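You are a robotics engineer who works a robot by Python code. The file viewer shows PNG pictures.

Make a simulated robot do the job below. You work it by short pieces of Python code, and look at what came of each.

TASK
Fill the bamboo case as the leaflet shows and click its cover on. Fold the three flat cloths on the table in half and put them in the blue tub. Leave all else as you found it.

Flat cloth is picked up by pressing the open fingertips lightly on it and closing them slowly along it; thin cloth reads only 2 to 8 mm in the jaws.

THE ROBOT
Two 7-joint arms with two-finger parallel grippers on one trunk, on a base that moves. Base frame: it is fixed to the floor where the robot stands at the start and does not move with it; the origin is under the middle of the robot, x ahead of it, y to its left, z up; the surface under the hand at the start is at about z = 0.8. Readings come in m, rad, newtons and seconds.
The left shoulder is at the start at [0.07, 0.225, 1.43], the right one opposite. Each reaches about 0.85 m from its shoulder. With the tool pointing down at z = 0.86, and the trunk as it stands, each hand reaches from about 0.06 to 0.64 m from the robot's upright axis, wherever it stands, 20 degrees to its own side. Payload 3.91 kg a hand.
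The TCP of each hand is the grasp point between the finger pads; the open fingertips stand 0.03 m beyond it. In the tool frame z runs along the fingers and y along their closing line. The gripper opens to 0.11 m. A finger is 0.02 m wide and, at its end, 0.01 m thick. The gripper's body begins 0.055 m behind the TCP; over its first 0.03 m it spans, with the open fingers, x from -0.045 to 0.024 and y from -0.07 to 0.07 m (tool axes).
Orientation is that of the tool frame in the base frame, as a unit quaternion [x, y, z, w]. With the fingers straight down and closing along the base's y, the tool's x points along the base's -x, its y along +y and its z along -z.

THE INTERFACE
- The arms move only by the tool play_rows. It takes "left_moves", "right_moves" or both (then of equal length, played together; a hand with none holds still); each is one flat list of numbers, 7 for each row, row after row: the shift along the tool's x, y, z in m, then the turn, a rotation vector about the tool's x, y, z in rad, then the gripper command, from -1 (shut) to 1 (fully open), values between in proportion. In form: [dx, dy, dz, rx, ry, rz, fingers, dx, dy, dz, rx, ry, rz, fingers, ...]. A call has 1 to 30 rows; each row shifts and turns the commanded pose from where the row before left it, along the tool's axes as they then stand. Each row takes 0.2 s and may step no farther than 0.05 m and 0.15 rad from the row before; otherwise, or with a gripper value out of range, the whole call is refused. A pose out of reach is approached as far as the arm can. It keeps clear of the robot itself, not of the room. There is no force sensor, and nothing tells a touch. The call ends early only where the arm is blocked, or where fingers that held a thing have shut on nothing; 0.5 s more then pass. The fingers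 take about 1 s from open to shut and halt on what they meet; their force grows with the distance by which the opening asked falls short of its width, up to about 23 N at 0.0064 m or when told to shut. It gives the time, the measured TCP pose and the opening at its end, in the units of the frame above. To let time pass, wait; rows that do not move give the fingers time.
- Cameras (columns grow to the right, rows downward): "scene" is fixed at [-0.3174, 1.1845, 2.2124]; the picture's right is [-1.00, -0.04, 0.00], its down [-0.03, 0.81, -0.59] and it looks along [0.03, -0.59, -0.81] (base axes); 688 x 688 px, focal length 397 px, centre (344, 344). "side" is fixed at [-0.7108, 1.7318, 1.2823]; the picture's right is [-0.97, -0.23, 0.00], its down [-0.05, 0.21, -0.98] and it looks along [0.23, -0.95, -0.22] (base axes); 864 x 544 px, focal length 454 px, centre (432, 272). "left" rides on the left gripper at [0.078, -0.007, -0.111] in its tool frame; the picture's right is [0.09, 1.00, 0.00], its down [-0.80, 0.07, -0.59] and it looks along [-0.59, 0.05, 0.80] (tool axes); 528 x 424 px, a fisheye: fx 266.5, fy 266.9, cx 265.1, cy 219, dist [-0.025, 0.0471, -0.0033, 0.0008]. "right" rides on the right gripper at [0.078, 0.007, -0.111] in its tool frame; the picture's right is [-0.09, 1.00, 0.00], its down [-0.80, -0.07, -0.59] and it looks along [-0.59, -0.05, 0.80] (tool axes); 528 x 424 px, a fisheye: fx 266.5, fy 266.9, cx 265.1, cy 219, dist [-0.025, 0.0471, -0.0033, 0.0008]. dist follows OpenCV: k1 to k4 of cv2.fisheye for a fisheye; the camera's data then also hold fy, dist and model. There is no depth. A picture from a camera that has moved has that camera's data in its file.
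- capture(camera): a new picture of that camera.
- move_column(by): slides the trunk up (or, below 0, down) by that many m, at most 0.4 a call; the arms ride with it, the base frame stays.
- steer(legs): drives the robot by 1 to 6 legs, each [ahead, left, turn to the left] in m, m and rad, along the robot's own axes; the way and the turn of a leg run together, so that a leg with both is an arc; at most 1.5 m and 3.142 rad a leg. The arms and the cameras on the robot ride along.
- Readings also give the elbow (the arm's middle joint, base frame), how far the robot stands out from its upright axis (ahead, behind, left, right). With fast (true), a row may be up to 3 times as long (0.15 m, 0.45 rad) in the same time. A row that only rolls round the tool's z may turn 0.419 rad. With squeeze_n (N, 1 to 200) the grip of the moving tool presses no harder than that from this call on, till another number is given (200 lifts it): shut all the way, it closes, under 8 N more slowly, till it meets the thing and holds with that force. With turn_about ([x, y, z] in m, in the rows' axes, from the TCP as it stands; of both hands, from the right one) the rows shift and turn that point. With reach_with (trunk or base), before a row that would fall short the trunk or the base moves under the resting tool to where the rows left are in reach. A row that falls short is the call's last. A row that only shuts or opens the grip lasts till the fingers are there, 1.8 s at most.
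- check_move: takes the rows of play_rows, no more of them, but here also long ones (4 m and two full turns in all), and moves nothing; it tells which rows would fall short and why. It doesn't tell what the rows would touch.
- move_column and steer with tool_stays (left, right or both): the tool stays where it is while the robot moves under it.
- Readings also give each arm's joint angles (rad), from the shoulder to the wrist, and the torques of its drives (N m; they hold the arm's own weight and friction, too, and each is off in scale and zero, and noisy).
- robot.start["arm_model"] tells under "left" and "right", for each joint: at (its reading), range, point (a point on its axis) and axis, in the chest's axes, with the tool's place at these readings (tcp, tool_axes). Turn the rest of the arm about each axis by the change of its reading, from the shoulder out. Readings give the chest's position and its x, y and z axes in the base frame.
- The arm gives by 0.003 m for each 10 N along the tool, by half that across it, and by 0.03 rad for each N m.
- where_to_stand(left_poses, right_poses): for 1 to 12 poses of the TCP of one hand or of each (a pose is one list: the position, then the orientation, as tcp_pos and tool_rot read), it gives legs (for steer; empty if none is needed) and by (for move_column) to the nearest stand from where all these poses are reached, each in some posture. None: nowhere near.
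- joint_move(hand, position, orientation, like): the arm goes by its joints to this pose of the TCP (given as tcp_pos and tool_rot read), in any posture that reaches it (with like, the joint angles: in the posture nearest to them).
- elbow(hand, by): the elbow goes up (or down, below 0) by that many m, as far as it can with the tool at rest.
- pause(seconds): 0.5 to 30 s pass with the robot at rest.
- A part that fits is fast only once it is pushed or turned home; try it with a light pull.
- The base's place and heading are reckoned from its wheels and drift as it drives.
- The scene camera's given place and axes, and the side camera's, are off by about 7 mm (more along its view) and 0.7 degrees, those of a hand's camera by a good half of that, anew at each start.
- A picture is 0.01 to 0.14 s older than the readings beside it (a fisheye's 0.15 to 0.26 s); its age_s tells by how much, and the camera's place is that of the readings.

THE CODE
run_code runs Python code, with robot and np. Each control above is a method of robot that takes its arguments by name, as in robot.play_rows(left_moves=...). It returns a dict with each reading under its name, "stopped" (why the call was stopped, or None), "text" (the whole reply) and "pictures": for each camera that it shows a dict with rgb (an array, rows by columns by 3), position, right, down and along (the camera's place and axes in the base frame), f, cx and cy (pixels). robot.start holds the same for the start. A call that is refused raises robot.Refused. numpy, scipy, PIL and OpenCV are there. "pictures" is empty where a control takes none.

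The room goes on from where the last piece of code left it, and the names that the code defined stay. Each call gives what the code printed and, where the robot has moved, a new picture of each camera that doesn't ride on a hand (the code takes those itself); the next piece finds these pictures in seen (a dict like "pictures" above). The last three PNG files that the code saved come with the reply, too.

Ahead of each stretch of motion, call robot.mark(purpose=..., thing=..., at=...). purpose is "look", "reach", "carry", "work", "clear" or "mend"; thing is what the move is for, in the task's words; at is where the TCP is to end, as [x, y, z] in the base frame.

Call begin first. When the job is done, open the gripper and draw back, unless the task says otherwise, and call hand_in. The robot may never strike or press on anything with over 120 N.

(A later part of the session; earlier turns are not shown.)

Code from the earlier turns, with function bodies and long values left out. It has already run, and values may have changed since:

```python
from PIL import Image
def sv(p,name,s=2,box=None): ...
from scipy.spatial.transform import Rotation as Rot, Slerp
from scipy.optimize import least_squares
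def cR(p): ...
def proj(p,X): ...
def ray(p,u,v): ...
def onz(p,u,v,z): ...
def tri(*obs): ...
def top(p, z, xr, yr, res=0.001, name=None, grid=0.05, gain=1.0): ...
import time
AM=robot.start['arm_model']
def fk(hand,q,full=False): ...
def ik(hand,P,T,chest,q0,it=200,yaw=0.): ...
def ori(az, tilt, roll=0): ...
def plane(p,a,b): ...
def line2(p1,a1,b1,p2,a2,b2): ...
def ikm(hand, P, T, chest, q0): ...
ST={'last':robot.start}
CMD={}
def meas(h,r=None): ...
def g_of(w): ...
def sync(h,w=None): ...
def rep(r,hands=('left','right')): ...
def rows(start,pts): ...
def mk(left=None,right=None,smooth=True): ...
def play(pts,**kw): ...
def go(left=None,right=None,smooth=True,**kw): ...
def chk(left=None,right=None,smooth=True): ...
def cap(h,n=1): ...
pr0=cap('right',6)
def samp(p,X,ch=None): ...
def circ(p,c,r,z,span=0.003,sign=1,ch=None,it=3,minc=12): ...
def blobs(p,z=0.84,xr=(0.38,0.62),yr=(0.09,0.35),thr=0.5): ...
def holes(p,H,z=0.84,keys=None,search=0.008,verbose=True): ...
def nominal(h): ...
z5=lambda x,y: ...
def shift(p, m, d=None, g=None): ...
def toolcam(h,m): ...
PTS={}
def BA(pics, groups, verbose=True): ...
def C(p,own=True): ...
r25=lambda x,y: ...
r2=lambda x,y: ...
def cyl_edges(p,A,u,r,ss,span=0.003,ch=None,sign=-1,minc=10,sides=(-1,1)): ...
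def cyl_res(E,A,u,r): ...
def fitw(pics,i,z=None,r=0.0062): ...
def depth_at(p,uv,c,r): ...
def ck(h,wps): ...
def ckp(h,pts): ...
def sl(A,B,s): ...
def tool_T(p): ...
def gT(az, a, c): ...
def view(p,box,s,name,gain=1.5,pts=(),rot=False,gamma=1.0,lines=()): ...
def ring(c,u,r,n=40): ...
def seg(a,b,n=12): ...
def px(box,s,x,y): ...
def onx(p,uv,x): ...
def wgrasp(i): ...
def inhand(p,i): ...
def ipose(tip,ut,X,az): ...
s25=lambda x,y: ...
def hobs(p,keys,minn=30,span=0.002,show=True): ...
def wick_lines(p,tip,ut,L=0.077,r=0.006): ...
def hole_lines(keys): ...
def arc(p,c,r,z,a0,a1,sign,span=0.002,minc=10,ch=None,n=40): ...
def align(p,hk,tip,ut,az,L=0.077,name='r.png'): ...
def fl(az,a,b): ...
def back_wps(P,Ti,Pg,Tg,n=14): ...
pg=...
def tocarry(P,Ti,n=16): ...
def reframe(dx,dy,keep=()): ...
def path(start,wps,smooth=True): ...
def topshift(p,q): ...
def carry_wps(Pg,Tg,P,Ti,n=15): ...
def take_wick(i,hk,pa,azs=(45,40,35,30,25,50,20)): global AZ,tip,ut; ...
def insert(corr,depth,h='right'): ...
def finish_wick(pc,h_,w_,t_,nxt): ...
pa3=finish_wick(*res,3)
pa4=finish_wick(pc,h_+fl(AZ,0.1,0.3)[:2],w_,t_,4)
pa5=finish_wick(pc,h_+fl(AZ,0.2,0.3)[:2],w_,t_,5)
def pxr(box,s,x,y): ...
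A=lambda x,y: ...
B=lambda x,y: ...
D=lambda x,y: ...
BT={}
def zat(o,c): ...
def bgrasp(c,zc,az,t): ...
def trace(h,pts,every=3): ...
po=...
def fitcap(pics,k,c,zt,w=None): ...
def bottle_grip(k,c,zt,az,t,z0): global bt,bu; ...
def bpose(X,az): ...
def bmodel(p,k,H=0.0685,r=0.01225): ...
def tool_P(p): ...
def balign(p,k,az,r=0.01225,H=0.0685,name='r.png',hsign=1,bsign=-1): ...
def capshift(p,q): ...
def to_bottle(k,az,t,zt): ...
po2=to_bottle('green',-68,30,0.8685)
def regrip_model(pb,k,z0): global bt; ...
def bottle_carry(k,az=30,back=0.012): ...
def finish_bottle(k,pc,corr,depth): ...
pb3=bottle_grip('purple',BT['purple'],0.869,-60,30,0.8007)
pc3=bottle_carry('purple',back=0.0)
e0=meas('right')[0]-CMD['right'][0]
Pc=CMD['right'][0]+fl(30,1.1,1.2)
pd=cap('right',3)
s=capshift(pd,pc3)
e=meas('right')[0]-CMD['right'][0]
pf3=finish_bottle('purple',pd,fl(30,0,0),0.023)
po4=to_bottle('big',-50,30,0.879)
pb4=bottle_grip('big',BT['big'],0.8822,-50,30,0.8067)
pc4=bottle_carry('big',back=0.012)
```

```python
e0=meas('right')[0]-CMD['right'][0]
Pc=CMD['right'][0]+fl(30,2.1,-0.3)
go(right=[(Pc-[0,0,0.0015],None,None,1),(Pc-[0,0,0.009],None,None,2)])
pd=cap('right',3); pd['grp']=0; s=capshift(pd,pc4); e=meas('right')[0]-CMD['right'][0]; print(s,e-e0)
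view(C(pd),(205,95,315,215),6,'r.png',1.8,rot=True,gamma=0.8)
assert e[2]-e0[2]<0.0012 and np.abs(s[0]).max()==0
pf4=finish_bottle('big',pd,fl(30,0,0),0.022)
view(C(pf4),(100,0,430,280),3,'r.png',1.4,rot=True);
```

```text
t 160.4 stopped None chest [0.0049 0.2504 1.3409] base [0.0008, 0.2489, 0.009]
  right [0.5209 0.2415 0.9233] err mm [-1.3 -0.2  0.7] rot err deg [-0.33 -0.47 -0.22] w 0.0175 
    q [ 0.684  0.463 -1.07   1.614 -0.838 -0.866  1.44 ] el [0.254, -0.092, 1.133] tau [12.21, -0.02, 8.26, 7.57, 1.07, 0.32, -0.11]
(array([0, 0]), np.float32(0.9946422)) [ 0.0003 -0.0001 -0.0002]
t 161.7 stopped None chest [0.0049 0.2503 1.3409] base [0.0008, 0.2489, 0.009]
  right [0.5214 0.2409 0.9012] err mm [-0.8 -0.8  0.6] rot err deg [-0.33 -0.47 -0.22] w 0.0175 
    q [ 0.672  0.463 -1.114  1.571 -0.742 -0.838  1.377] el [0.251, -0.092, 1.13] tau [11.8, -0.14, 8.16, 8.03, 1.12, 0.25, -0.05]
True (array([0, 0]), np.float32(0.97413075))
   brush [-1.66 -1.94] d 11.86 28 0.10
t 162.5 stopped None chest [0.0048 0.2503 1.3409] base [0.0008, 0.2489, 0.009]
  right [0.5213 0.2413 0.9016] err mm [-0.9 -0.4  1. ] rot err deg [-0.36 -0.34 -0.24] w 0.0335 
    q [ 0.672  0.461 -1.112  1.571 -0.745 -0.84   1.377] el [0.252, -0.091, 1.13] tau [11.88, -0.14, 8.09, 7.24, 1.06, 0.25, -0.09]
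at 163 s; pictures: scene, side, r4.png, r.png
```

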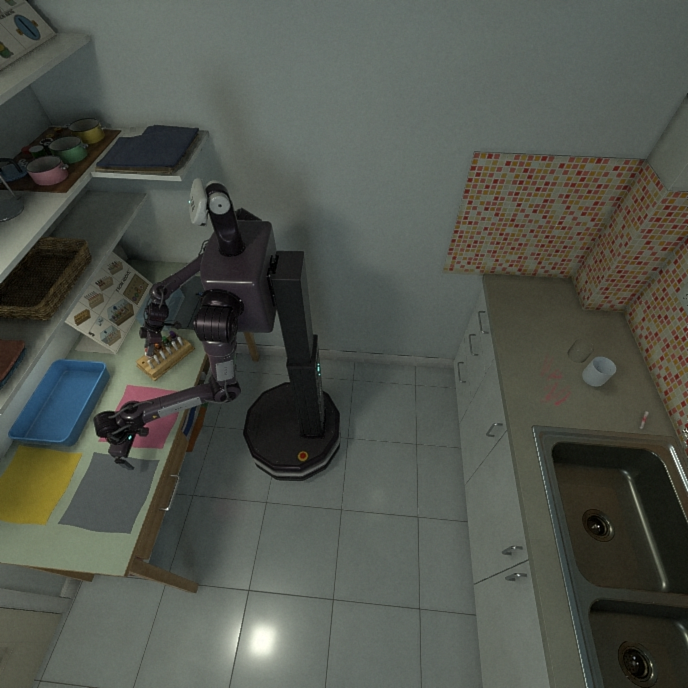

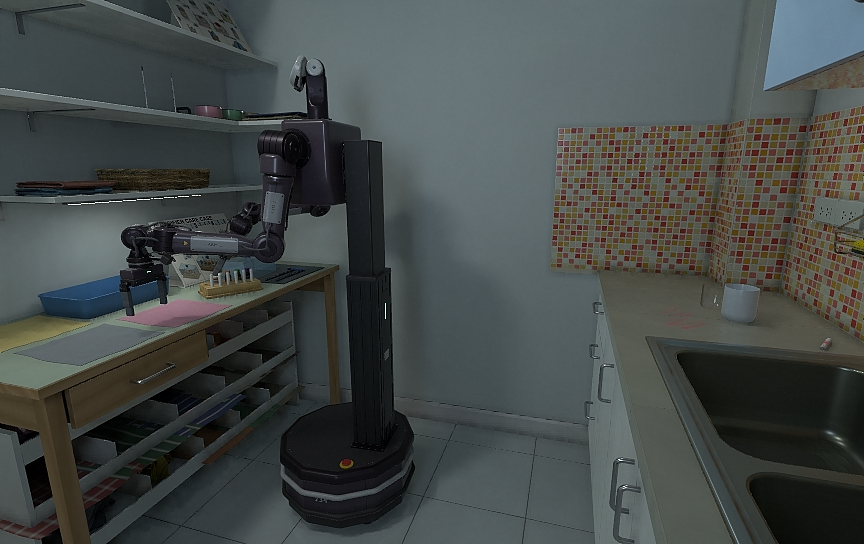

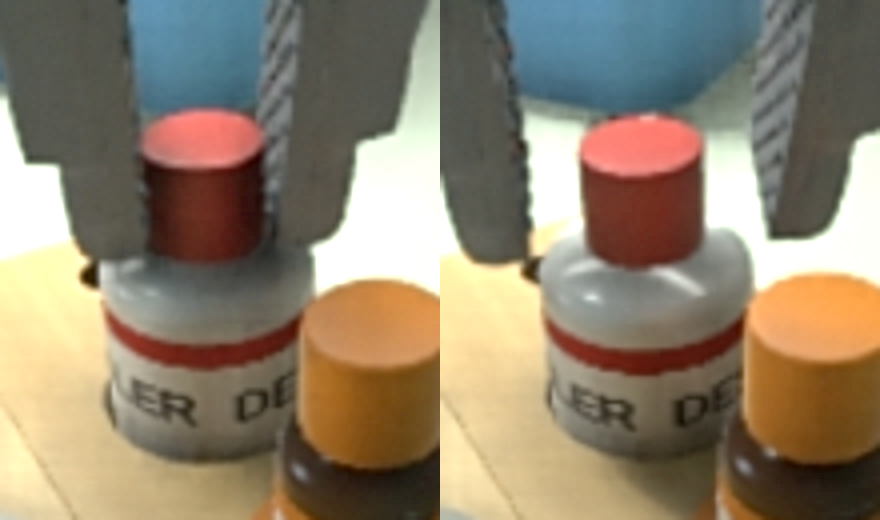

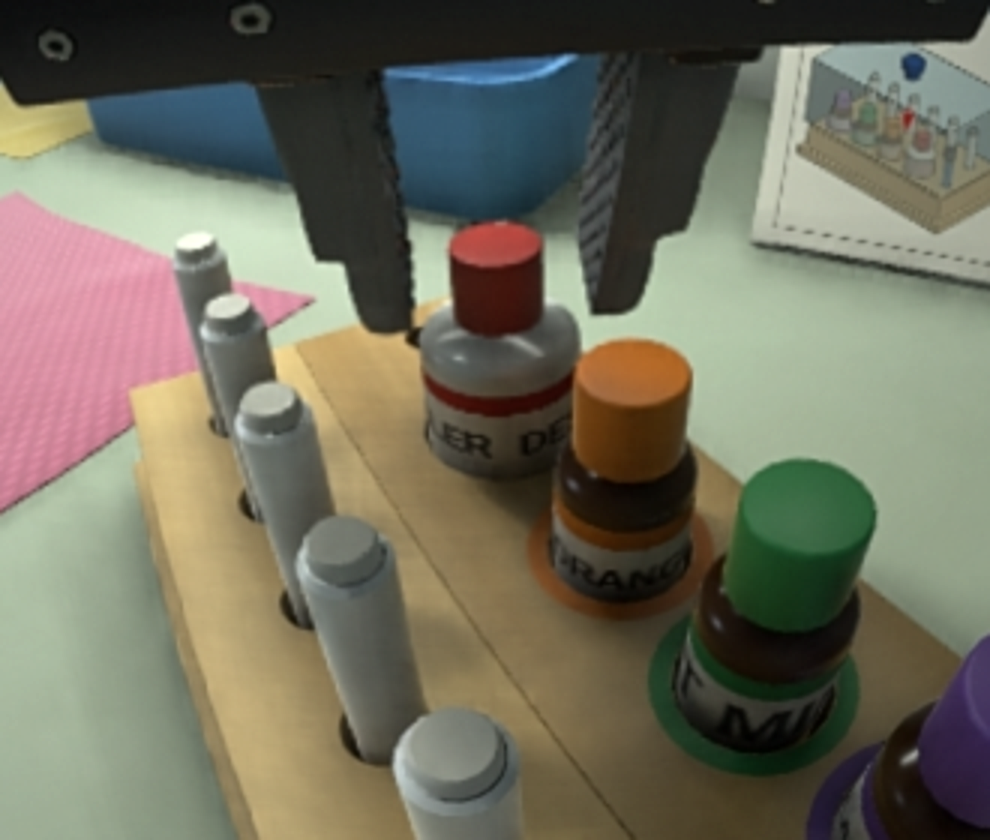

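```python
Bc=np.array([0.409,-0.137,0.8175]); yaw=np.radians(-3); r=0.0045
blue=lambda im:im[...,2]-im[...,0]
for it in range(3):
    u=np.array([np.cos(yaw),np.sin(yaw),0]); Es=[cyl_edges(C(p),Bc,u,r,np.linspace(-0.024,0.026,25),ch=blue,minc=6) for p in (pr0,pa5,pa4,pa3,pg)]; E=sum(Es,[])
    s=least_squares(lambda x:cyl_res(E,np.array([Bc[0],x[0],x[1]]),np.array([np.cos(x[2]),np.sin(x[2]),0]),x[3]),[Bc[1],Bc[2],yaw,r],loss='cauchy',f_scale=0.3,x_scale=0.001); Bc[1],Bc[2],yaw,r=s.x
print(Bc,np.degrees(yaw),2e3*r,[len(e) for e in Es],[round(float(np.median(cyl_res(e,Bc,u,r))),2) for e in Es])
Ls=[ring(Bc+u*s,u,rr) for s,rr in((-0.030,r),(0.032,r),(0.032,0.006),(0.048,0.006))]
a=view(C(pr0),(135,65,185,145),10,None,2.5,lines=Ls,gamma=0.8,rot=True)
uv=proj(C(pa3),Bc).astype(int); b=view(C(pa3),(uv[0]-40,uv[1]-38,uv[0]+40,uv[1]+42),10,None,2.5,lines=Ls,gamma=0.8,rot=True)
Image.fromarray(np.hstack([a,b])).save('r.png')
```

```text
[ 0.409  -0.136   0.8187] -2.9080008738192755 8.28553084114513 [50, 50, 50, 50, 50] [0.31, -0.11, 0.01, -0.31, 0.6]
at 163 s; pictures: r.png
```

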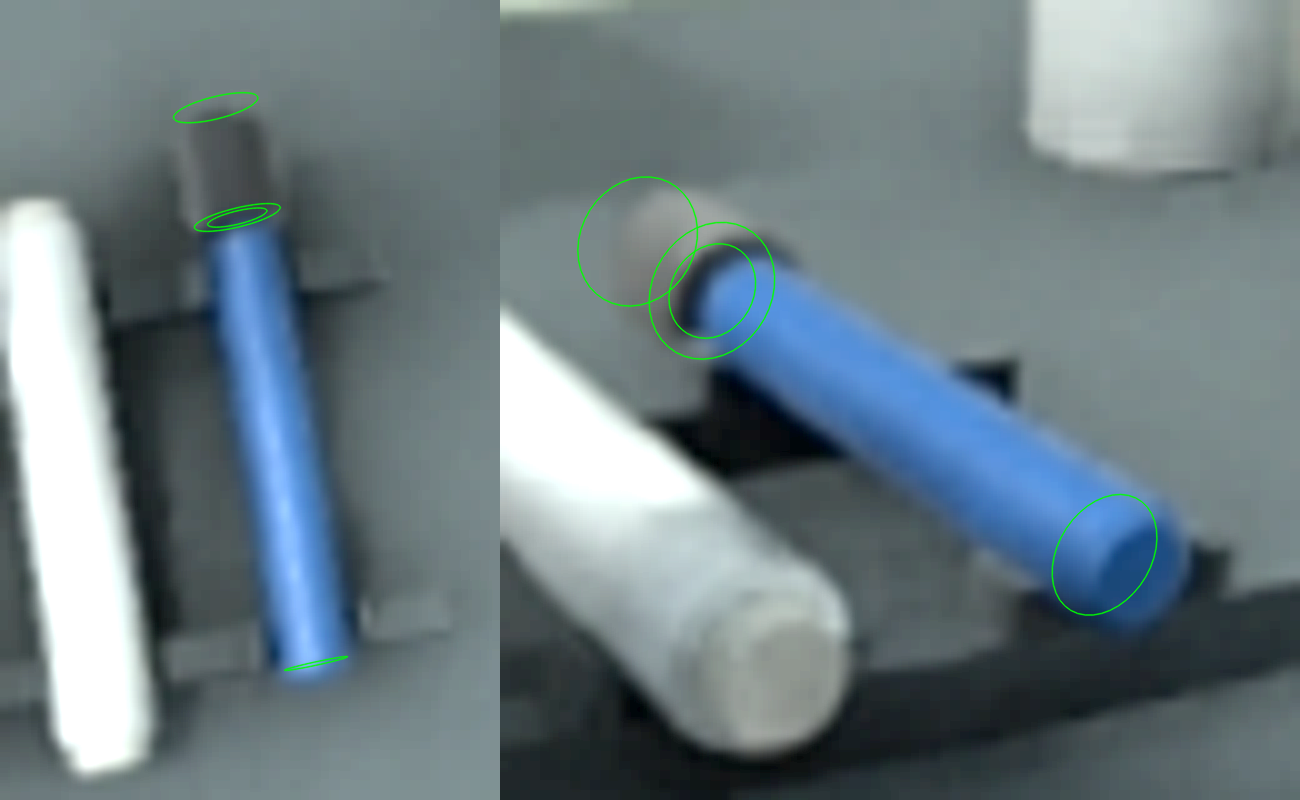

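```python
ub=np.array([np.cos(np.radians(-2.9)),np.sin(np.radians(-2.9)),0]); Bc=np.array([0.409,-0.136,0.8182])
PgB,TgB=gT(-2.9,45,Bc-0.013*ub-[0,0,0.0085]); print(PgB)
headR=TgB.T@(Bc+0.045*ub-PgB); dR=TgB.T@ub   # head end and direction in right tool
LT=12
TiL=ori(-45,LT); dL=TiL.T@np.array([0,0,1.]); headL=np.array([0.001,0,0.03])+0.018*dL
print(headR,dR,headL,dL)
ch=np.array([0.004,0.25,1.34])
qRp,_=ik('right',PgB,TgB,ch,np.array([-0.7,0.7,0,1.9,0,-0.4,0.8]))
PiL=PTS['brush']+[0,0,0.08]-TiL@headL
qLi,e=ik('left',PiL,TiL,ch,np.array([0.5,0.3,0.8,1.5,0,-1.3,0])); print(qRp,qLi,e)
def frame_with(dt,d,psi):
    # orientation T with T@dt=d, roll psi about d (0: closing axis level, camera under)
    y=np.cross([0,0,1.],d); y/=np.linalg.norm(y)
    A=np.array([dt,[0,1,0],np.cross(dt,[0,1,0])]).T; B=np.array([d,y,np.cross(d,y)]).T
    return Rot.from_rotvec(np.radians(psi)*d).as_matrix()@B@A.T
def marg(h,q): rg=np.array(AM[h]['range']); return np.minimum(q-rg[:,0],rg[:,1]-q).min()
out=[]; t0=time.time()
H=np.array([0.42,0.27,0.99])
for phi in (75,90,105,120):
  for eps in (0,20,35):
    d=np.array([np.cos(np.radians(phi))*np.cos(np.radians(eps)),np.sin(np.radians(phi))*np.cos(np.radians(eps)),np.sin(np.radians(eps))])
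    bR=None;bL=None
    for psi in (-75,-50,-25,0,25,50,75):
        T=frame_with(dR,d,psi); q,e=ik('right',H-T@headR,T,ch,qRp,40); c=np.linalg.norm((q-qRp)*[1,1,1,1,1,1,0.5])+(9 if e>0.002 else 0)+3*max(0,0.45-marg('right',q))
        if bR is None or c<bR[0]: bR=(c,psi,q)
        T=frame_with(dL,d,psi+180); q,e=ik('left',H-T@headL,T,ch,qLi,40); c=np.linalg.norm((q-qLi)*[1,1,1,1,1,1,0.5])+(9 if e>0.002 else 0)+3*max(0,0.45-marg('left',q))
        if bL is None or c<bL[0]: bL=(c,psi,q)
    print(phi,eps,'R %.2f'%bR[0],bR[1],bR[2].round(2),'L %.2f'%bL[0],bL[1],bL[2].round(2))
print(time.time()-t0)
```

```text
[ 0.3819 -0.1346  0.838 ]
[-0.037 -0.     0.065] [-0.7071  0.      0.7071] [-0.0027  0.      0.0124] [-0.2079  0.     -0.9781]
[-0.7007  0.7412  0.0044  1.8345 -0.0393 -0.3537  0.7862] [ 0.3398 -0.1867 -0.1753  1.3778 -0.3583 -1.5726 -0.2079] 3.930299409795869e-06
75 0 R 1.56 -75 [-0.46  0.6  -0.67  2.13  0.29 -0.07 -1.22] L 3.41 -25 [ 0.87  0.55 -1.5   1.08 -0.71  1.4  -0.18]
75 20 R 0.97 -25 [-0.26  0.74 -0.45  2.09 -0.4  -0.1   0.01] L 3.55 50 [ 0.27  0.42 -0.32  1.43 -1.44  0.27  0.9 ]
75 35 R 1.04 -25 [-0.27  0.68 -0.5   1.89 -0.31  0.27 -0.04] L 3.39 50 [ 0.29  0.45 -0.33  1.61 -1.44  0.01  1.04]
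90 0 R 1.27 -75 [-0.32  0.76 -0.58  2.08 -0.03  0.03 -0.99] L 3.54 75 [-0.02  0.15  0.05  1.47 -1.44  0.22  1.22]
90 20 R 1.10 -50 [-0.23  0.75 -0.52  1.96 -0.28  0.17 -0.42] L 3.32 50 [-0.01  0.19  0.02  1.63 -1.44 -0.03  0.92]
90 35 R 1.30 -50 [-0.19  0.67 -0.6   1.76 -0.2   0.49 -0.35] L 3.19 50 [ 0.02  0.23 -0.04  1.79 -1.44 -0.28  1.07]
105 0 R 1.33 -50 [ 0.06  0.81 -0.5   2.01 -0.71 -0.06 -0.41] L 3.41 75 [-0.2  -0.16  0.31  1.62 -1.44 -0.01  1.12]
105 20 R 1.42 -50 [ 0.04  0.77 -0.58  1.79 -0.57  0.36 -0.4 ] L 3.19 50 [-0.19 -0.14  0.27  1.79 -1.44 -0.29  0.82]
105 35 R 1.63 -50 [ 0.08  0.71 -0.7   1.6  -0.45  0.66 -0.33] L 3.05 50 [-0.17 -0.12  0.19  1.93 -1.44 -0.58  0.96]
120 0 R 1.70 -75 [ 0.19  0.81 -0.67  1.75 -0.61  0.42 -0.9 ] L 3.00 50 [-0.35 -0.24  0.27  1.68 -1.24  0.11  0.57]
120 20 R 1.92 -50 [ 0.36  0.72 -0.74  1.53 -0.86  0.55 -0.5 ] L 2.52 0 [-0.29 -0.07  0.17  1.82 -1.23 -0.14 -0.05]
120 35 R 2.11 -75 [ 0.27  0.66 -1.    1.36 -0.14  1.01 -0.45] L 2.43 0 [-0.27 -0.08  0.15  1.96 -1.26 -0.48  0.11]
4.490839958190918
at 163 s; pictures: none, as the robot has not moved
```

```python
P,T=CMD['right'][:2]
wp=[(P-0.02*T[:,2]+[0,0,0.014],T,0.034,2),([0.47,0.15,0.955],sl(T,TgB,0.25),0.024,3),(PgB+[0,0.03,0.07],sl(T,TgB,0.95),0.022,7),(PgB+[-0.003,0,0.028],TgB,0.022,2)]
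pts=mk(right=wp); t=ckp('right',pts['right']+[[PgB,TgB,0.022]]); print(t); assert 'every' in t
robot.mark(purpose='reach',thing='brush',at=list(map(float,PgB)))
r=play(pts); print(r['stands out'])
pab=cap('right',4); pab['grp']=0
Ls=[ring(Bc+ub*s,ub,rr) for s,rr in((-0.0325,0.003),(-0.031,0.0044),(0.030,0.006),(0.045,0.006))]
view(C(pab),(190,95,330,215),7,'r.png',2.2,lines=Ls,gamma=0.8,rot=True)
E=cyl_edges(C(pab),Bc,ub,0.0043,np.linspace(-0.024,0.026,25),ch=blue,minc=6)
s=least_squares(lambda x:cyl_res(E,Bc+[0,x[0],0],np.array([np.cos(x[1]),np.sin(x[1]),0]),x[2]),[0,-0.05,0.0043],loss='cauchy',f_scale=0.3,x_scale=0.001); print(s.x*[1e3,57.3,2e3])
```

```text
every row is in reach
t 166.4 stopped None chest [0.0034 0.2484 1.3407] base [0.0008, 0.2489, 0.009]
  right [ 0.3776 -0.1353  0.8671] err mm [-1.3 -0.7  1.1] rot err deg [-0.16 -0.07 -0.02] w 0.0235 
    q [ 0.016  1.447 -1.189  1.93   0.445 -0.461  1.367] el [0.082, -0.27, 1.285] tau [4.07, 8.28, 5.26, 3.75, 1.67, 0.17, -0.11]
[0.48, 0.26, 0.49, 0.59]
[-0.9934 -2.9485  8.8263]
at 166 s; pictures: scene, side, r.png
```

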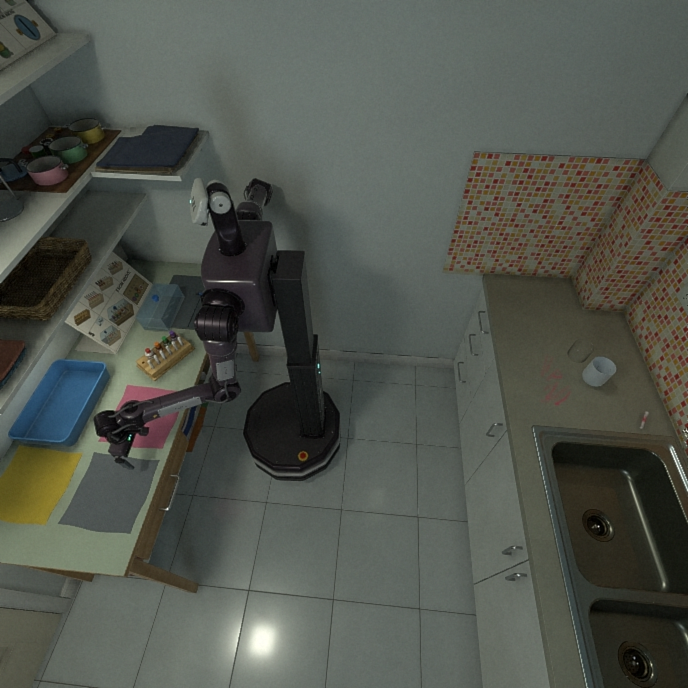

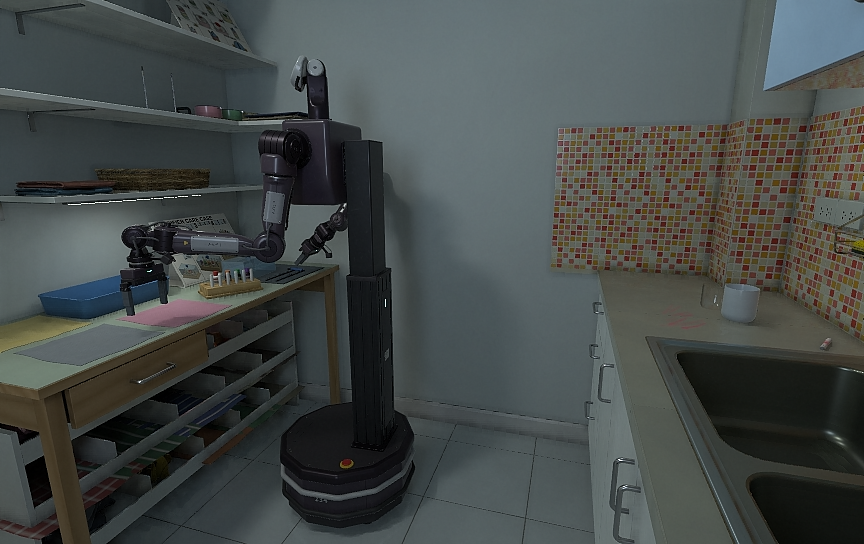

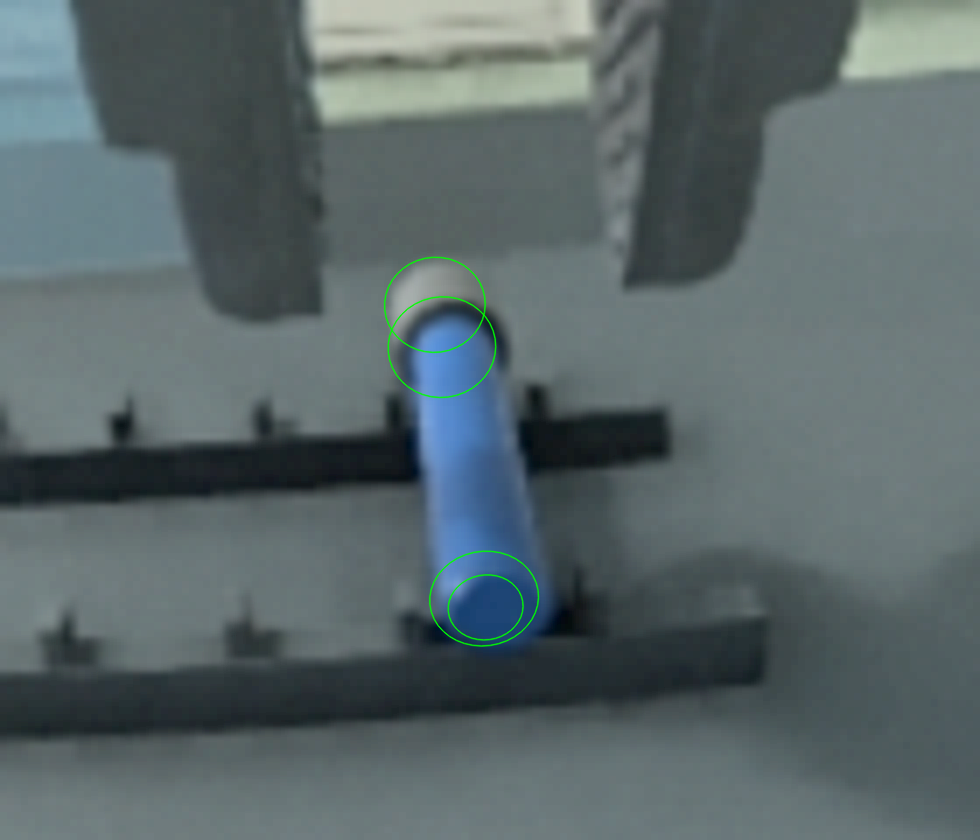

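```python
Bc=Bc+[0,-0.0008,-0.0004]
e=meas('right')[0]-CMD['right'][0]
PgB,TgB=gT(-2.9,45,Bc-0.013*ub-[0,0,0.008]); Pg=PgB-0.7*e
r=go(right=[(Pg+[-0.001,0,0.008],TgB,0.022,2),(Pg,TgB,0.022,2),(None,None,None,1),(None,None,0.0,1)])
pbb=cap('right',3); pbb['grp']=0
T=tool_T(pbb); headR=T.T@(Bc+0.045*ub-tool_P(pbb)); dR=T.T@ub; print(headR,dR); headR[1]=0; dR[1]=0; dR/=np.linalg.norm(dR)
Ls=[ring(Bc+ub*s,ub,rr) for s,rr in((-0.0325,0.003),(-0.031,0.0044),(0.030,0.006),(0.045,0.006))]
view(C(pbb),(220,150,310,230),7,'r.png',2.2,lines=Ls,gamma=0.8,rot=True)
def dirv(phi,eps): return np.array([np.cos(np.radians(phi))*np.cos(np.radians(eps)),np.sin(np.radians(phi))*np.cos(np.radians(eps)),np.sin(np.radians(eps))])
HULL=np.array([[x,y,z] for x in(-0.045,0.03) for y in(-0.07,0.07) for z in(-0.055,-0.125)]+[[0.078+a,b,-0.111+c] for a in(-0.025,0.025) for b in(-0.03,0.03) for c in(-0.025,0.025)]+[[x,y,0.03] for x in(-0.01,0.01) for y in(-0.03,0.03)]+[[a,b,-0.19+c] for a,b,c in((.05,0,0),(-.05,0,0),(0,.055,0),(0,-.055,0),(0,0,-.045))])
def hull(pts):
    A=np.array([p+HULL@t.T for p,t,w in pts]); return A
def ck2(pts):
    a={}
    for h in pts:
        P,T=CMD[h][:2]; out=[]
        for p,t,w in pts[h]:
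            out+=[float(x) for x in T.T@(p-P)]+[float(x) for x in Rot.from_matrix(T.T@t).as_rotvec()]+[g_of(w)]; P,T=p,t
        a[h+'_moves']=out
    return robot.check_move(**a)['text'][:400]
H=np.array([0.42,0.25,1.01]); d=dirv(112,25)
TR=frame_with(dR,d,-45); PR=H-TR@headR
TL=frame_with(dL,d,180+5); PL=H-TL@headL
print(PR,TR[:,2],PL,TL[:,2])
sync('left')
wr=[(Pg+[0,0,0.028],TgB,0,2),(Pg+[0.005,0.04,0.10],sl(TgB,TR,0.15),0,3),(PR,TR,0,12)]
wl=[(CMD['left'][0],CMD['left'][1],0.11,2),([0.42,0.55,0.98],sl(CMD['left'][1],TL,0.4),0.06,6),(PL+0.04*d,TL,0.028,9)]
pts=mk(left=wl,right=wr); print(len(pts['left']),ck2(pts))
for h in pts:
    A=hull(pts[h]); print(h,'min z',A[...,2].min(1).round(3),'max x',A[...,0].max().round(3))
```

```text
t 168.2 stopped None chest [0.0034 0.2485 1.3414] base [0.0008, 0.2489, 0.009]
  right [ 0.3822 -0.1356  0.8378] err mm [-0.6 -0.6  0.5] rot err deg [-0.16 -0.07 -0.02] w 0.0078 
    q [ 0.077  1.353 -1.258  1.82   0.452 -0.433  1.354] el [0.086, -0.264, 1.259] tau [4.33, 8.29, 5.37, 3.43, 1.68, 0.29, -0.1]
[-0.0367  0.0004  0.0649] [-0.706   0.0008  0.7082]
[0.4336 0.1789 0.9924] [ 0.1434  0.9777 -0.1532] [0.4148 0.2616 1.0101] [ 0.3817 -0.8963 -0.2257]
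17 left hand would fall short: row 9, 10, 11, 12, 13, 14, 15, 16, 17 (row 9: the arm would meet the robot's body; short by 0.009 m and 0.035 rad; another posture of the arm reaches the last pose; with reach_with the robot looks for a place from which the rows are in reach)
left min z [0.868 0.868 0.871 0.882 0.898 0.916 0.932 0.943 0.951 0.959 0.968 0.976 0.97  0.964 0.958 0.951 0.944] max x 0.479
right min z [0.821 0.837 0.862 0.891 0.905 0.904 0.903 0.902 0.902 0.901 0.9   0.901 0.901 0.902 0.904 0.906 0.909] max x 0.509
at 168 s; pictures: scene, side, r.png
```

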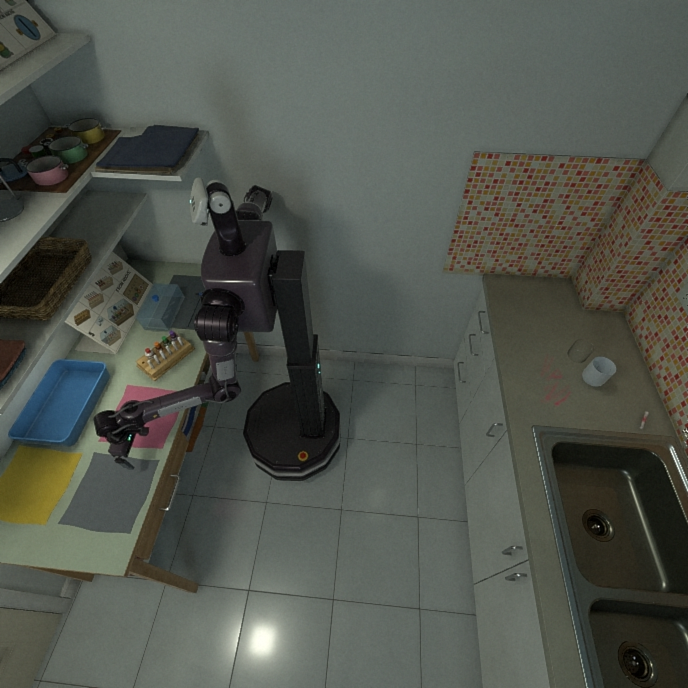

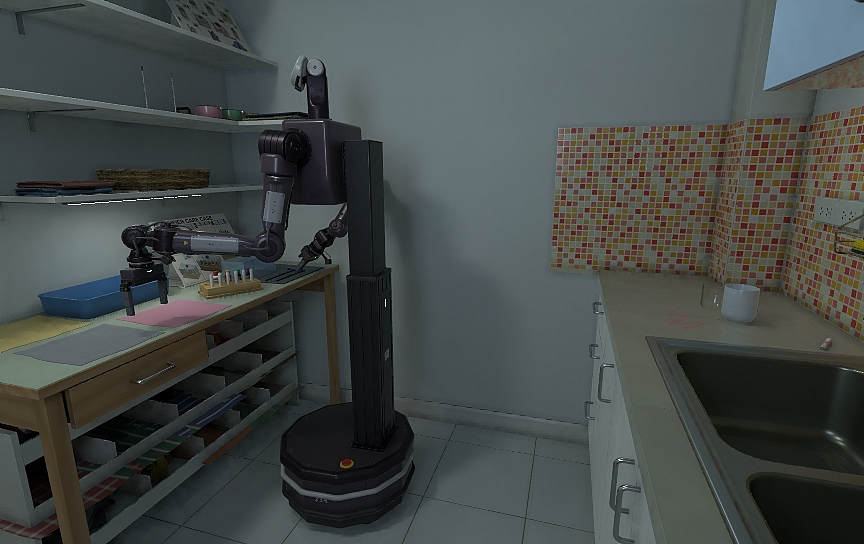

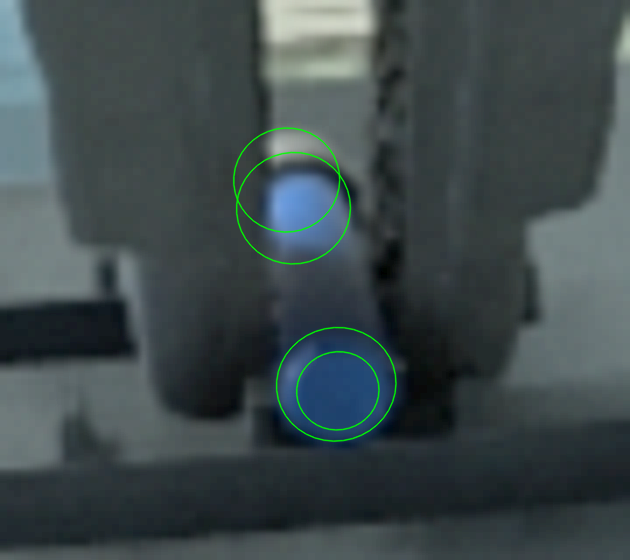

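```python
def plan_ho(H,phi,eps,psR,psL,nl=15):
    d=dirv(phi,eps); H=np.array(H)
    TR=frame_with(dR,d,psR); PR=H-TR@headR; TL=frame_with(dL,d,180+psL); PL=H-TL@headL
    wr=[(Pg+[0,0,0.028],TgB,0,2),(Pg+[0.005,0.04,0.11],sl(TgB,TR,0.15),0,3),(PR,TR,0,12)]
    wl=[(CMD['left'][0],CMD['left'][1],0.11,2),(PL+0.04*d,TL,0.028,nl)]
    return mk(left=wl,right=wr),(d,PR,TR,PL,TL)
for H in ([0.47,0.25,1.02],[0.50,0.22,1.02],[0.46,0.18,1.02]):
  for phi,eps,psL in ((112,25,5),(100,20,25),(120,25,-15),(100,20,-10)):
    pts,(d,PR,TR,PL,TL)=plan_ho(H,phi,eps,-50,psL)
    pts['left']+= [[PL,TL,0.028]]; pts['right']+=[pts['right'][-1]]
    A=hull(pts['right'])
    print(H,phi,eps,psL,'minz %.3f'%A[6:,:,2].min(),ck2(pts)[:150])
```

```text
[0.47, 0.25, 1.02] 112 25 5 minz 0.907 left hand would fall short: row 11, 12, 13, 14, 15, 16, 17, 18, 19 (row 11: the arm would meet the robot's body; short by 0.028 m and 0.105 rad; anoth
[0.47, 0.25, 1.02] 100 20 25 minz 0.916 left hand would fall short: row 9, 10, 11, 12, 13, 14, 15, 16, 17, 18 (row 9: the arm would meet the robot's body; short by 0.024 m and 0.105 rad; ano
[0.47, 0.25, 1.02] 120 25 -15 minz 0.905 left hand would fall short: row 10, 11, 12, 13, 14, 15, 16, 17, 18, 19 (row 10: the arm would meet the robot's body; short by 0.011 m and 0.052 rad; a
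[0.47, 0.25, 1.02] 100 20 -10 minz 0.916 left hand would fall short: row 9, 10, 11, 12, 13, 14, 15, 16, 17, 18 (row 9: the arm would meet the robot's body; short by 0.022 m and 0.122 rad; ano
[0.5, 0.22, 1.02] 112 25 5 minz 0.907 left hand would fall short: row 11, 12, 13, 14, 15, 16, 17, 18, 19, 20 (row 11: the arm would meet the robot's body; short by 0.009 m and 0.035 rad; a
[0.5, 0.22, 1.02] 100 20 25 minz 0.916 left hand would fall short: row 11, 12, 13, 14, 15, 16, 17, 18, 19, 20 (row 11: the arm would meet the robot's body; short by 0.026 m and 0.105 rad; a
[0.5, 0.22, 1.02] 120 25 -15 minz 0.905 left hand would fall short: row 10, 11, 12, 13, 14, 15, 16, 17, 18, 19, 20 (row 10: the arm would meet the robot's body; short by 0.02 m and 0.087 rad
[0.5, 0.22, 1.02] 100 20 -10 minz 0.916 left hand would fall short: row 10, 12, 13, 14, 15, 16, 17, 18, 19, 20 (row 10: the arm would meet the robot's body; short by 0.023 m and 0.122 rad; a
[0.46, 0.18, 1.02] 112 25 5 minz 0.907 left hand would fall short: row 11, 12, 13, 14, 15, 16, 17, 18, 19, 20, 21 (row 11: the arm would meet the robot's body; short by 0.017 m and 0.07 rad
[0.46, 0.18, 1.02] 100 20 25 minz 0.916 left hand would fall short: row 11, 12, 13, 14, 15, 16, 17, 18, 19, 20, 21 (row 11: the arm would meet the robot's body; short by 0.025 m and 0.087 ra
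[0.46, 0.18, 1.02] 120 25 -15 minz 0.905 left hand would fall short: row 10, 11, 12, 13, 14, 15, 16, 17, 18, 19, 20, 21 (row 10: the arm would meet the robot's body; short by 0.021 m and 0.08
[0.46, 0.18, 1.02] 100 20 -10 minz 0.916 left hand would fall short: row 11, 12, 13, 14, 15, 16, 17, 18, 19, 20, 21 (row 11: the arm would meet the robot's body; short by 0.023 m and 0.105 ra
at 168 s; pictures: scene, side
```

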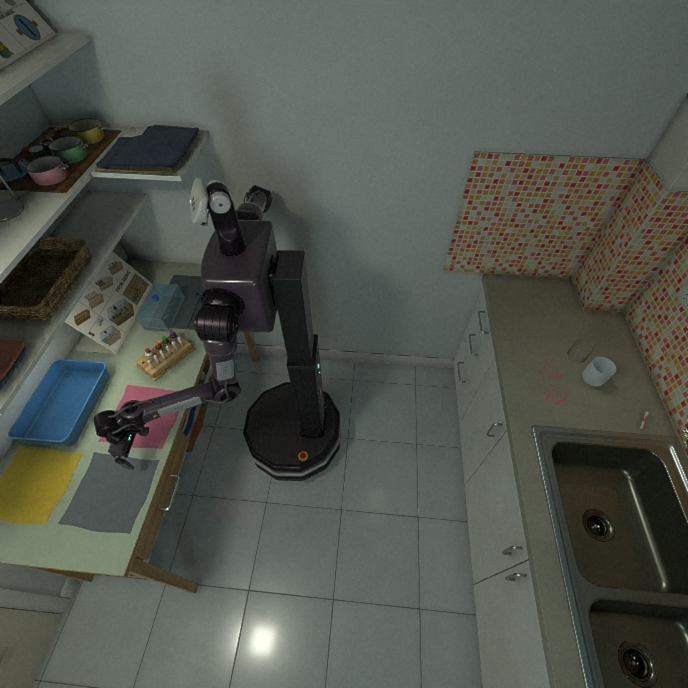

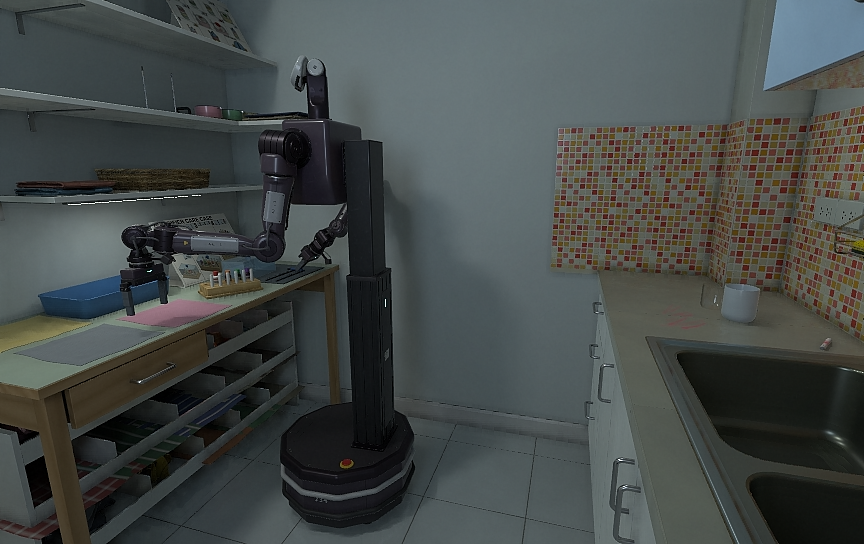

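```python
chest=np.array(ST['last']['chest position']); qL0=np.array(ST['last']['left_joint angles'])
def jtrace(h,q0,q1,n=10):
    out=[]
    for s in np.linspace(0,1,n):
        p,t=fk(h,q0+(q1-q0)*s); out.append([p+chest,t,0])
    return out
for H,phi,eps,psR,psL in (([0.43,0.27,1.02],105,25,-55,0),([0.43,0.27,1.02],105,25,-55,-25),([0.43,0.27,1.02],100,20,-55,-25),([0.43,0.30,1.02],110,25,-55,-15)):
    pts,(d,PR,TR,PL,TL)=plan_ho(H,phi,eps,psR,psL)
    q,e,m=ikm('left',PL+0.035*d,TL,chest,np.array([0.3,0.8,0.9,1.8,-0.3,-0.3,-0.8]))
    A=hull(jtrace('left',qL0,q)); B=hull(pts['right'])
    print(q.round(2),'m %.2f'%m,'elbow',(fk('left',q,True)[2][3]+chest).round(2),'minz',A[...,2].min(1).round(3),'maxx %.3f'%A[...,0].max(),'R minz %.3f'%B[6:,:,2].min(),'R maxx %.3f'%B[...,0].max(),ckp('right',pts['right'])[:60])
    print('   ins',ikm('left',PiL,TiL,chest,q)[0].round(2))
```

```text
[-0.03  0.72 -0.3   1.92 -0.87  0.27  0.47] m 0.60 elbow [0.08 0.67 1.11] minz [0.871 0.89  0.919 0.951 0.979 0.986 0.98  0.97  0.96  0.954] maxx 0.649 R minz 0.904 R maxx 0.492 every row is in reach
   ins [ 1.5   0.26 -2.01  1.28 -0.91  0.01  1.84]
[ 0.13  0.83 -0.47  1.87 -0.83  0.37  0.11] m 0.64 elbow [0.11 0.69 1.14] minz [0.871 0.897 0.934 0.973 1.004 1.014 1.008 0.992 0.972 0.953] maxx 0.673 R minz 0.904 R maxx 0.492 every row is in reach
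   ins [ 1.5   0.26 -2.01  1.28 -0.91  0.01  1.84]
[ 0.29  0.9  -0.7   1.77 -0.72  0.58  0.1 ] m 0.74 elbow [0.14 0.7  1.16] minz [0.871 0.902 0.945 0.99  1.021 1.022 1.011 0.99  0.964 0.94 ] maxx 0.695 R minz 0.913 R maxx 0.476 every row is in reach
   ins [ 1.5   0.26 -2.01  1.28 -0.91  0.01  1.84]
[-0.11  0.75 -0.2   1.93 -0.89  0.3   0.22] m 0.58 elbow [0.06 0.67 1.12] minz [0.871 0.889 0.916 0.946 0.973 0.987 0.982 0.972 0.96  0.951] maxx 0.640 R minz 0.903 R maxx 0.508 every row is in reach
   ins [ 1.5   0.26 -2.01  1.28 -0.91  0.01  1.84]
at 168 s; pictures: scene, side
```

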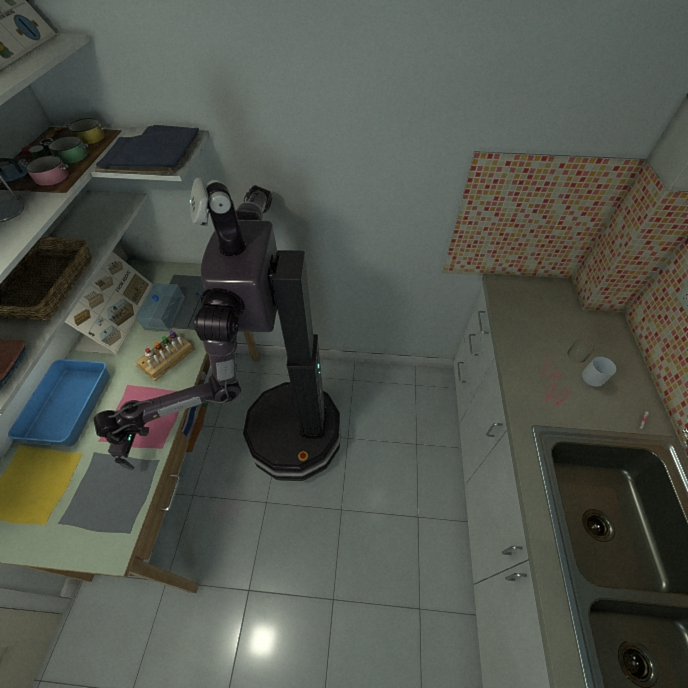

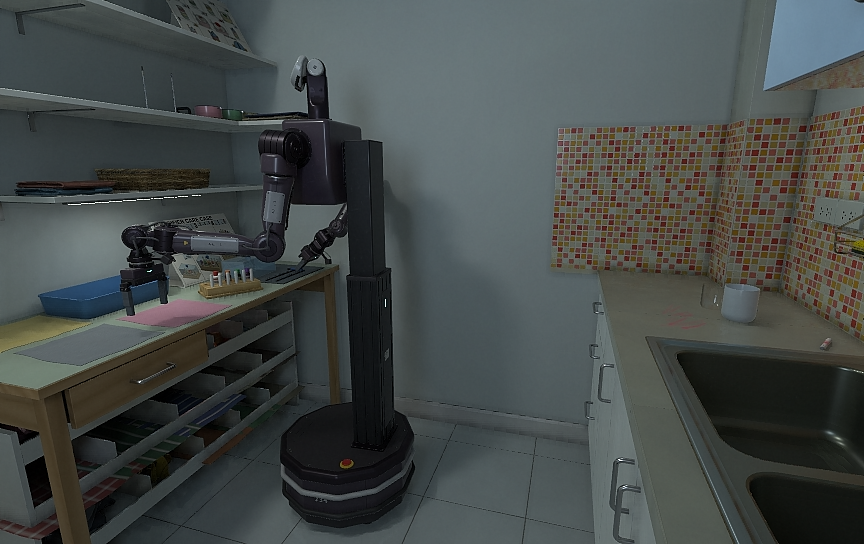

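```python
pts,(d,PR,TR,PL,TL)=plan_ho([0.43,0.27,1.03],106,22,-55,0)
pts['left']=[[CMD['left'][0],CMD['left'][1],w] for w in np.interp(np.arange(len(pts['right'])),[4,13],[0.11,0.028])]
A=hull(pts['right']); print(A[...,2].min(1).round(3),A[...,0].max())
t=ck2(pts); print(t); assert 'every' in t
qh,e,m=ikm('left',PL+0.035*d,TL,chest,np.array([0.0,0.7,-0.3,1.9,-0.9,0.3,0.4])); print(qh,e,m)
J=jtrace('left',qL0,qh); print(np.array([j[0] for j in J]).round(3).tolist())
robot.mark(purpose='carry',thing='brush',at=list(map(float,PR)))
r=play(pts)
assert r['stopped'] is None and r['right_width']>0.006
def jm(h,P,T,like):
    r=robot.joint_move(hand=h,position=list(map(float,P)),orientation=list(map(float,Rot.from_matrix(T).as_quat())),like=list(map(float,like)))
    CMD[h]=[np.array(P),T,CMD[h][2]]; rep(r,(h,))
    if r['stopped']: print(r['text'])
    return r
robot.mark(purpose='reach',thing='brush',at=list(map(float,PL)))
r=jm('left',PL+0.035*d,TL,qh)
phl=cap('left',4); phr=cap('right',4); phl['grp']=phr['grp']=0
def brush_lines(E,d): return [ring(E-d*s,d,rr) for s,rr in((0,0.006),(0.015,0.006),(0.076,0.0044),(0.0775,0.003))]
Eh=tool_P(phr)+tool_T(phr)@headR; dh=tool_T(phr)@dR; print(Eh,dh,d)
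a=view(C(phl),(180,70,350,240),4,None,1.6,lines=brush_lines(Eh,dh),rot=True); b=view(C(phr),(180,100,350,270),4,None,1.6,lines=brush_lines(Eh,dh),rot=True)
Image.fromarray(np.hstack([a,b])).save('r.png')
```

```text
[0.821 0.837 0.864 0.898 0.913 0.913 0.913 0.913 0.914 0.915 0.916 0.918 0.92  0.923 0.926 0.93  0.934] 0.4960379610290242
every row is in reach
[-0.0743  0.6837 -0.2443  1.9249 -0.8777  0.2892  0.4479] 4.7113733295497e-10 0.5884177183544282
[[0.43, 0.668, 0.902], [0.48, 0.686, 0.925], [0.529, 0.682, 0.955], [0.57, 0.653, 0.985], [0.597, 0.604, 1.011], [0.604, 0.541, 1.03], [0.588, 0.471, 1.039], [0.549, 0.405, 1.042], [0.49, 0.351, 1.041], [0.418, 0.313, 1.043]]
t 172.8 stopped None chest [0.0041 0.2492 1.3404] base [0.0008, 0.249, 0.009]
  left [0.4283 0.674  0.8983] err mm [-0.8  0.8 -0.1] rot err deg [-0.11  0.11  0.  ] w 0.0281 
    q [ 0.089  0.059  0.48   1.648  0.07  -1.754 -0.552] el [0.1121, 0.502, 1.044] tau [10.01, 5.12, -0.07, 9.22, 0.15, 0.01, 0.06]
  right [0.4329 0.1967 1.0132] err mm [-1.  -0.7 -0.4] rot err deg [-0.31 -0.13 -0.25] w 0.0078 
    q [ 0.483  1.052 -1.246  1.883  0.023  0.436 -0.103] el [0.156, -0.226, 1.197] tau [8.28, 4.52, 8.13, 7.07, 1.71, 1.1, -0.04]
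t 176.2 stopped None chest [0.0038 0.2492 1.3409] base [0.0008, 0.249, 0.009]
  left [0.4179 0.3129 1.0418] err mm [ 0.3 -0.5 -0.8] rot err deg [-0.06  0.19  0.18] w 0.0281 
    q [-0.075  0.679 -0.251  1.939 -0.871  0.276  0.45 ] el [0.069, 0.659, 1.104] tau [8.75, 5.57, 4.76, 7.28, 1.05, 1.06, 0.04]
[0.4302 0.2691 1.0289] [-0.2516  0.8947  0.369 ] [-0.2556  0.8913  0.3746]
at 176 s; pictures: scene, side, r.png
```

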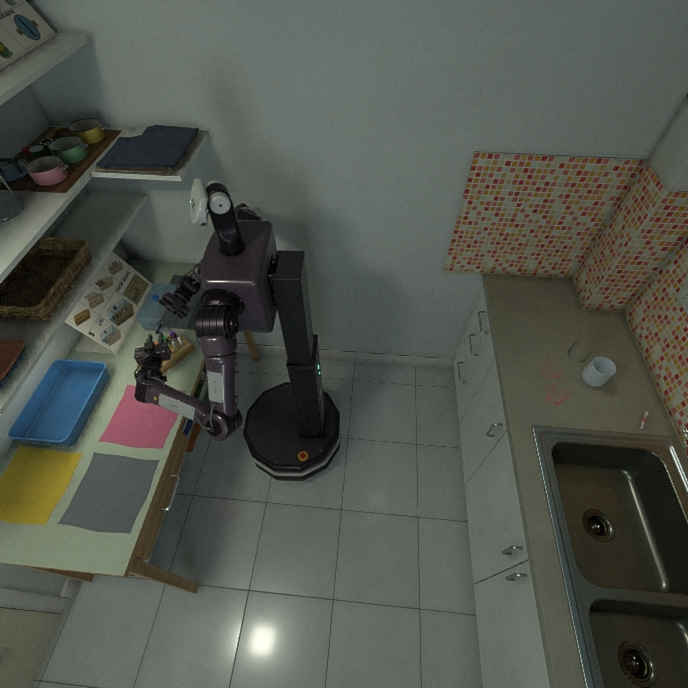

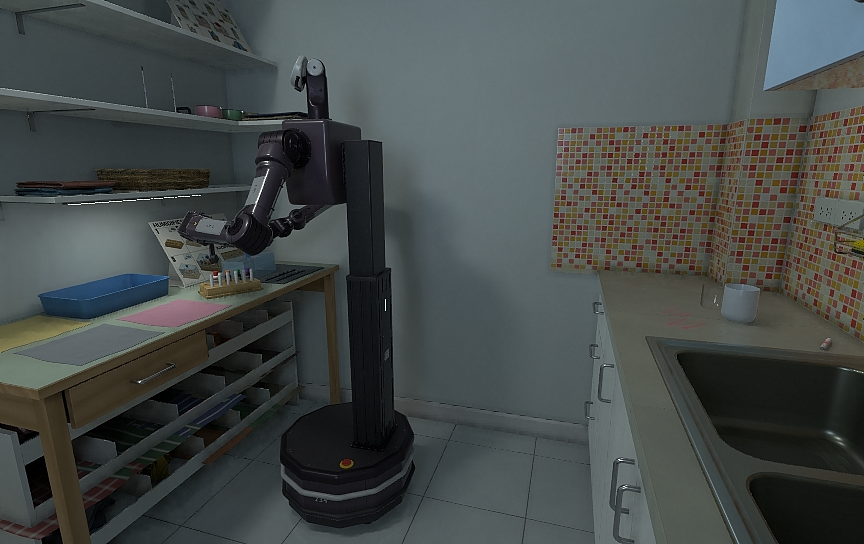

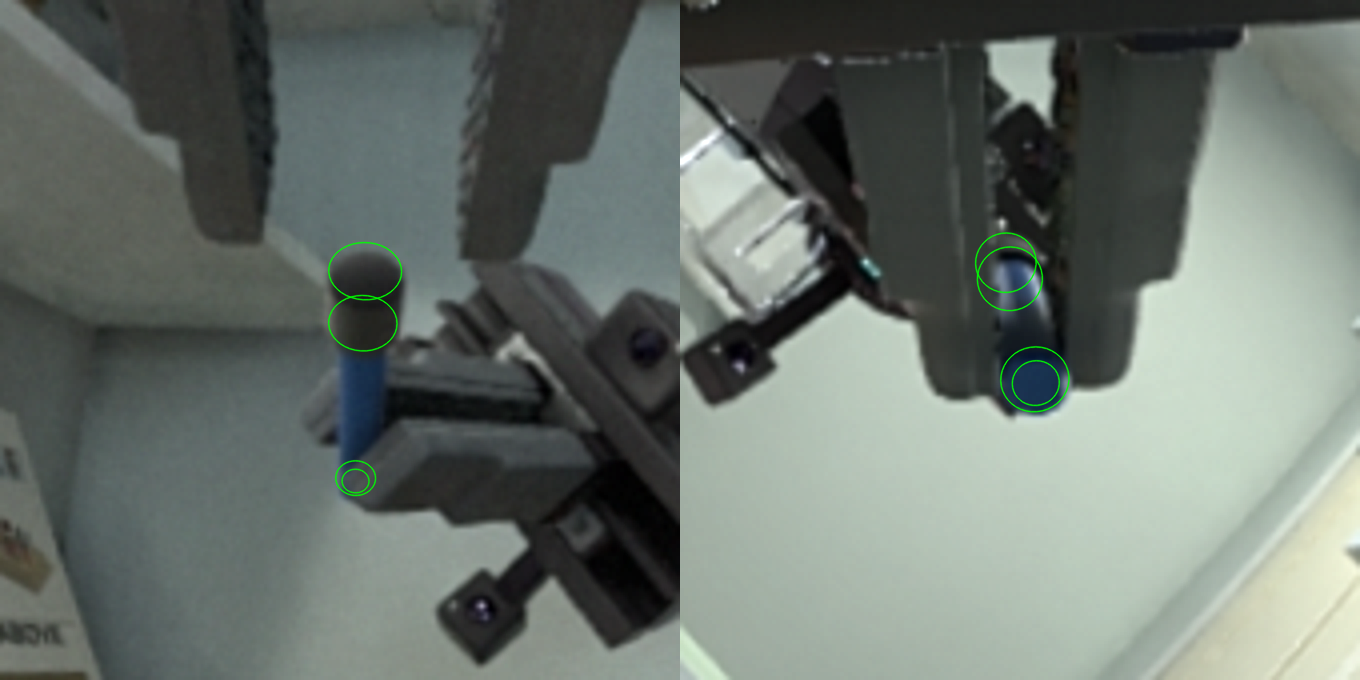

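```python
rv=np.cross(d,dh); TL2=Rot.from_rotvec(rv).as_matrix()@TL
eL=meas('left')[0]-CMD['left'][0]
PL2=Eh-TL2@headL-0.0004*TL2[:,1]-0.7*eL
r=go(left=[(PL2+0.008*dh,TL2,0.028,2),(PL2,TL2,0.028,1),(None,None,None,1),(None,None,0.0,1)])
pgl=cap('left',4); pgr=cap('right',2); pgl['grp']=pgr['grp']=0
Eh=tool_P(pgr)+tool_T(pgr)@headR; dh=tool_T(pgr)@dR
T=tool_T(pgl); hL=T.T@(Eh-tool_P(pgl)); dLm=T.T@dh; print(hL,dLm,dL)
assert r['stopped'] is None and 0.009<r['left_width']<0.0135
robot.mark(purpose='clear',thing='brush',at=list(map(float,PR-0.05*TR[:,2])))
r=go(right=[(None,None,0.03,1)])
pgl2=cap('left',4); pgl2['grp']=0
a=view(C(pgl),(215,110,315,220),6,None,1.8,lines=brush_lines(Eh,dh),rot=True); b=view(C(pgl2),(215,110,315,220),6,None,1.8,lines=brush_lines(Eh,dh),rot=True)
Image.fromarray(np.hstack([a,b])).save('r.png')
```

```text
t 178.3 stopped None chest [0.0039 0.249  1.3409] base [0.0008, 0.2489, 0.009]
  left [0.4267 0.2814 1.0282] err mm [ 0.6 -0.1 -0.6] rot err deg [-0.23  0.21  0.02] w 0.0119 
    q [-0.003  0.604 -0.346  1.868 -0.857  0.23   0.41 ] el [0.085, 0.64, 1.09] tau [9.27, 4.73, 5.57, 8.16, 1.14, 1.12, 0.13]
[-0.0041 -0.0003  0.0122] [-0.2091 -0.0033 -0.9779] [-0.2079  0.     -0.9781]
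t 179.8 stopped None chest [0.0039 0.249  1.3409] base [0.0008, 0.2489, 0.009]
  right [0.4326 0.1966 1.0134] err mm [-1.3 -0.8 -0.2] rot err deg [-0.14 -0.1  -0.03] w 0.03 
    q [ 0.483  1.051 -1.246  1.881  0.021  0.442 -0.103] el [0.156, -0.225, 1.197] tau [8.15, 3.8, 8.37, 6.64, 1.62, 1.15, -0.07]
at 180 s; pictures: scene, side, r.png
```

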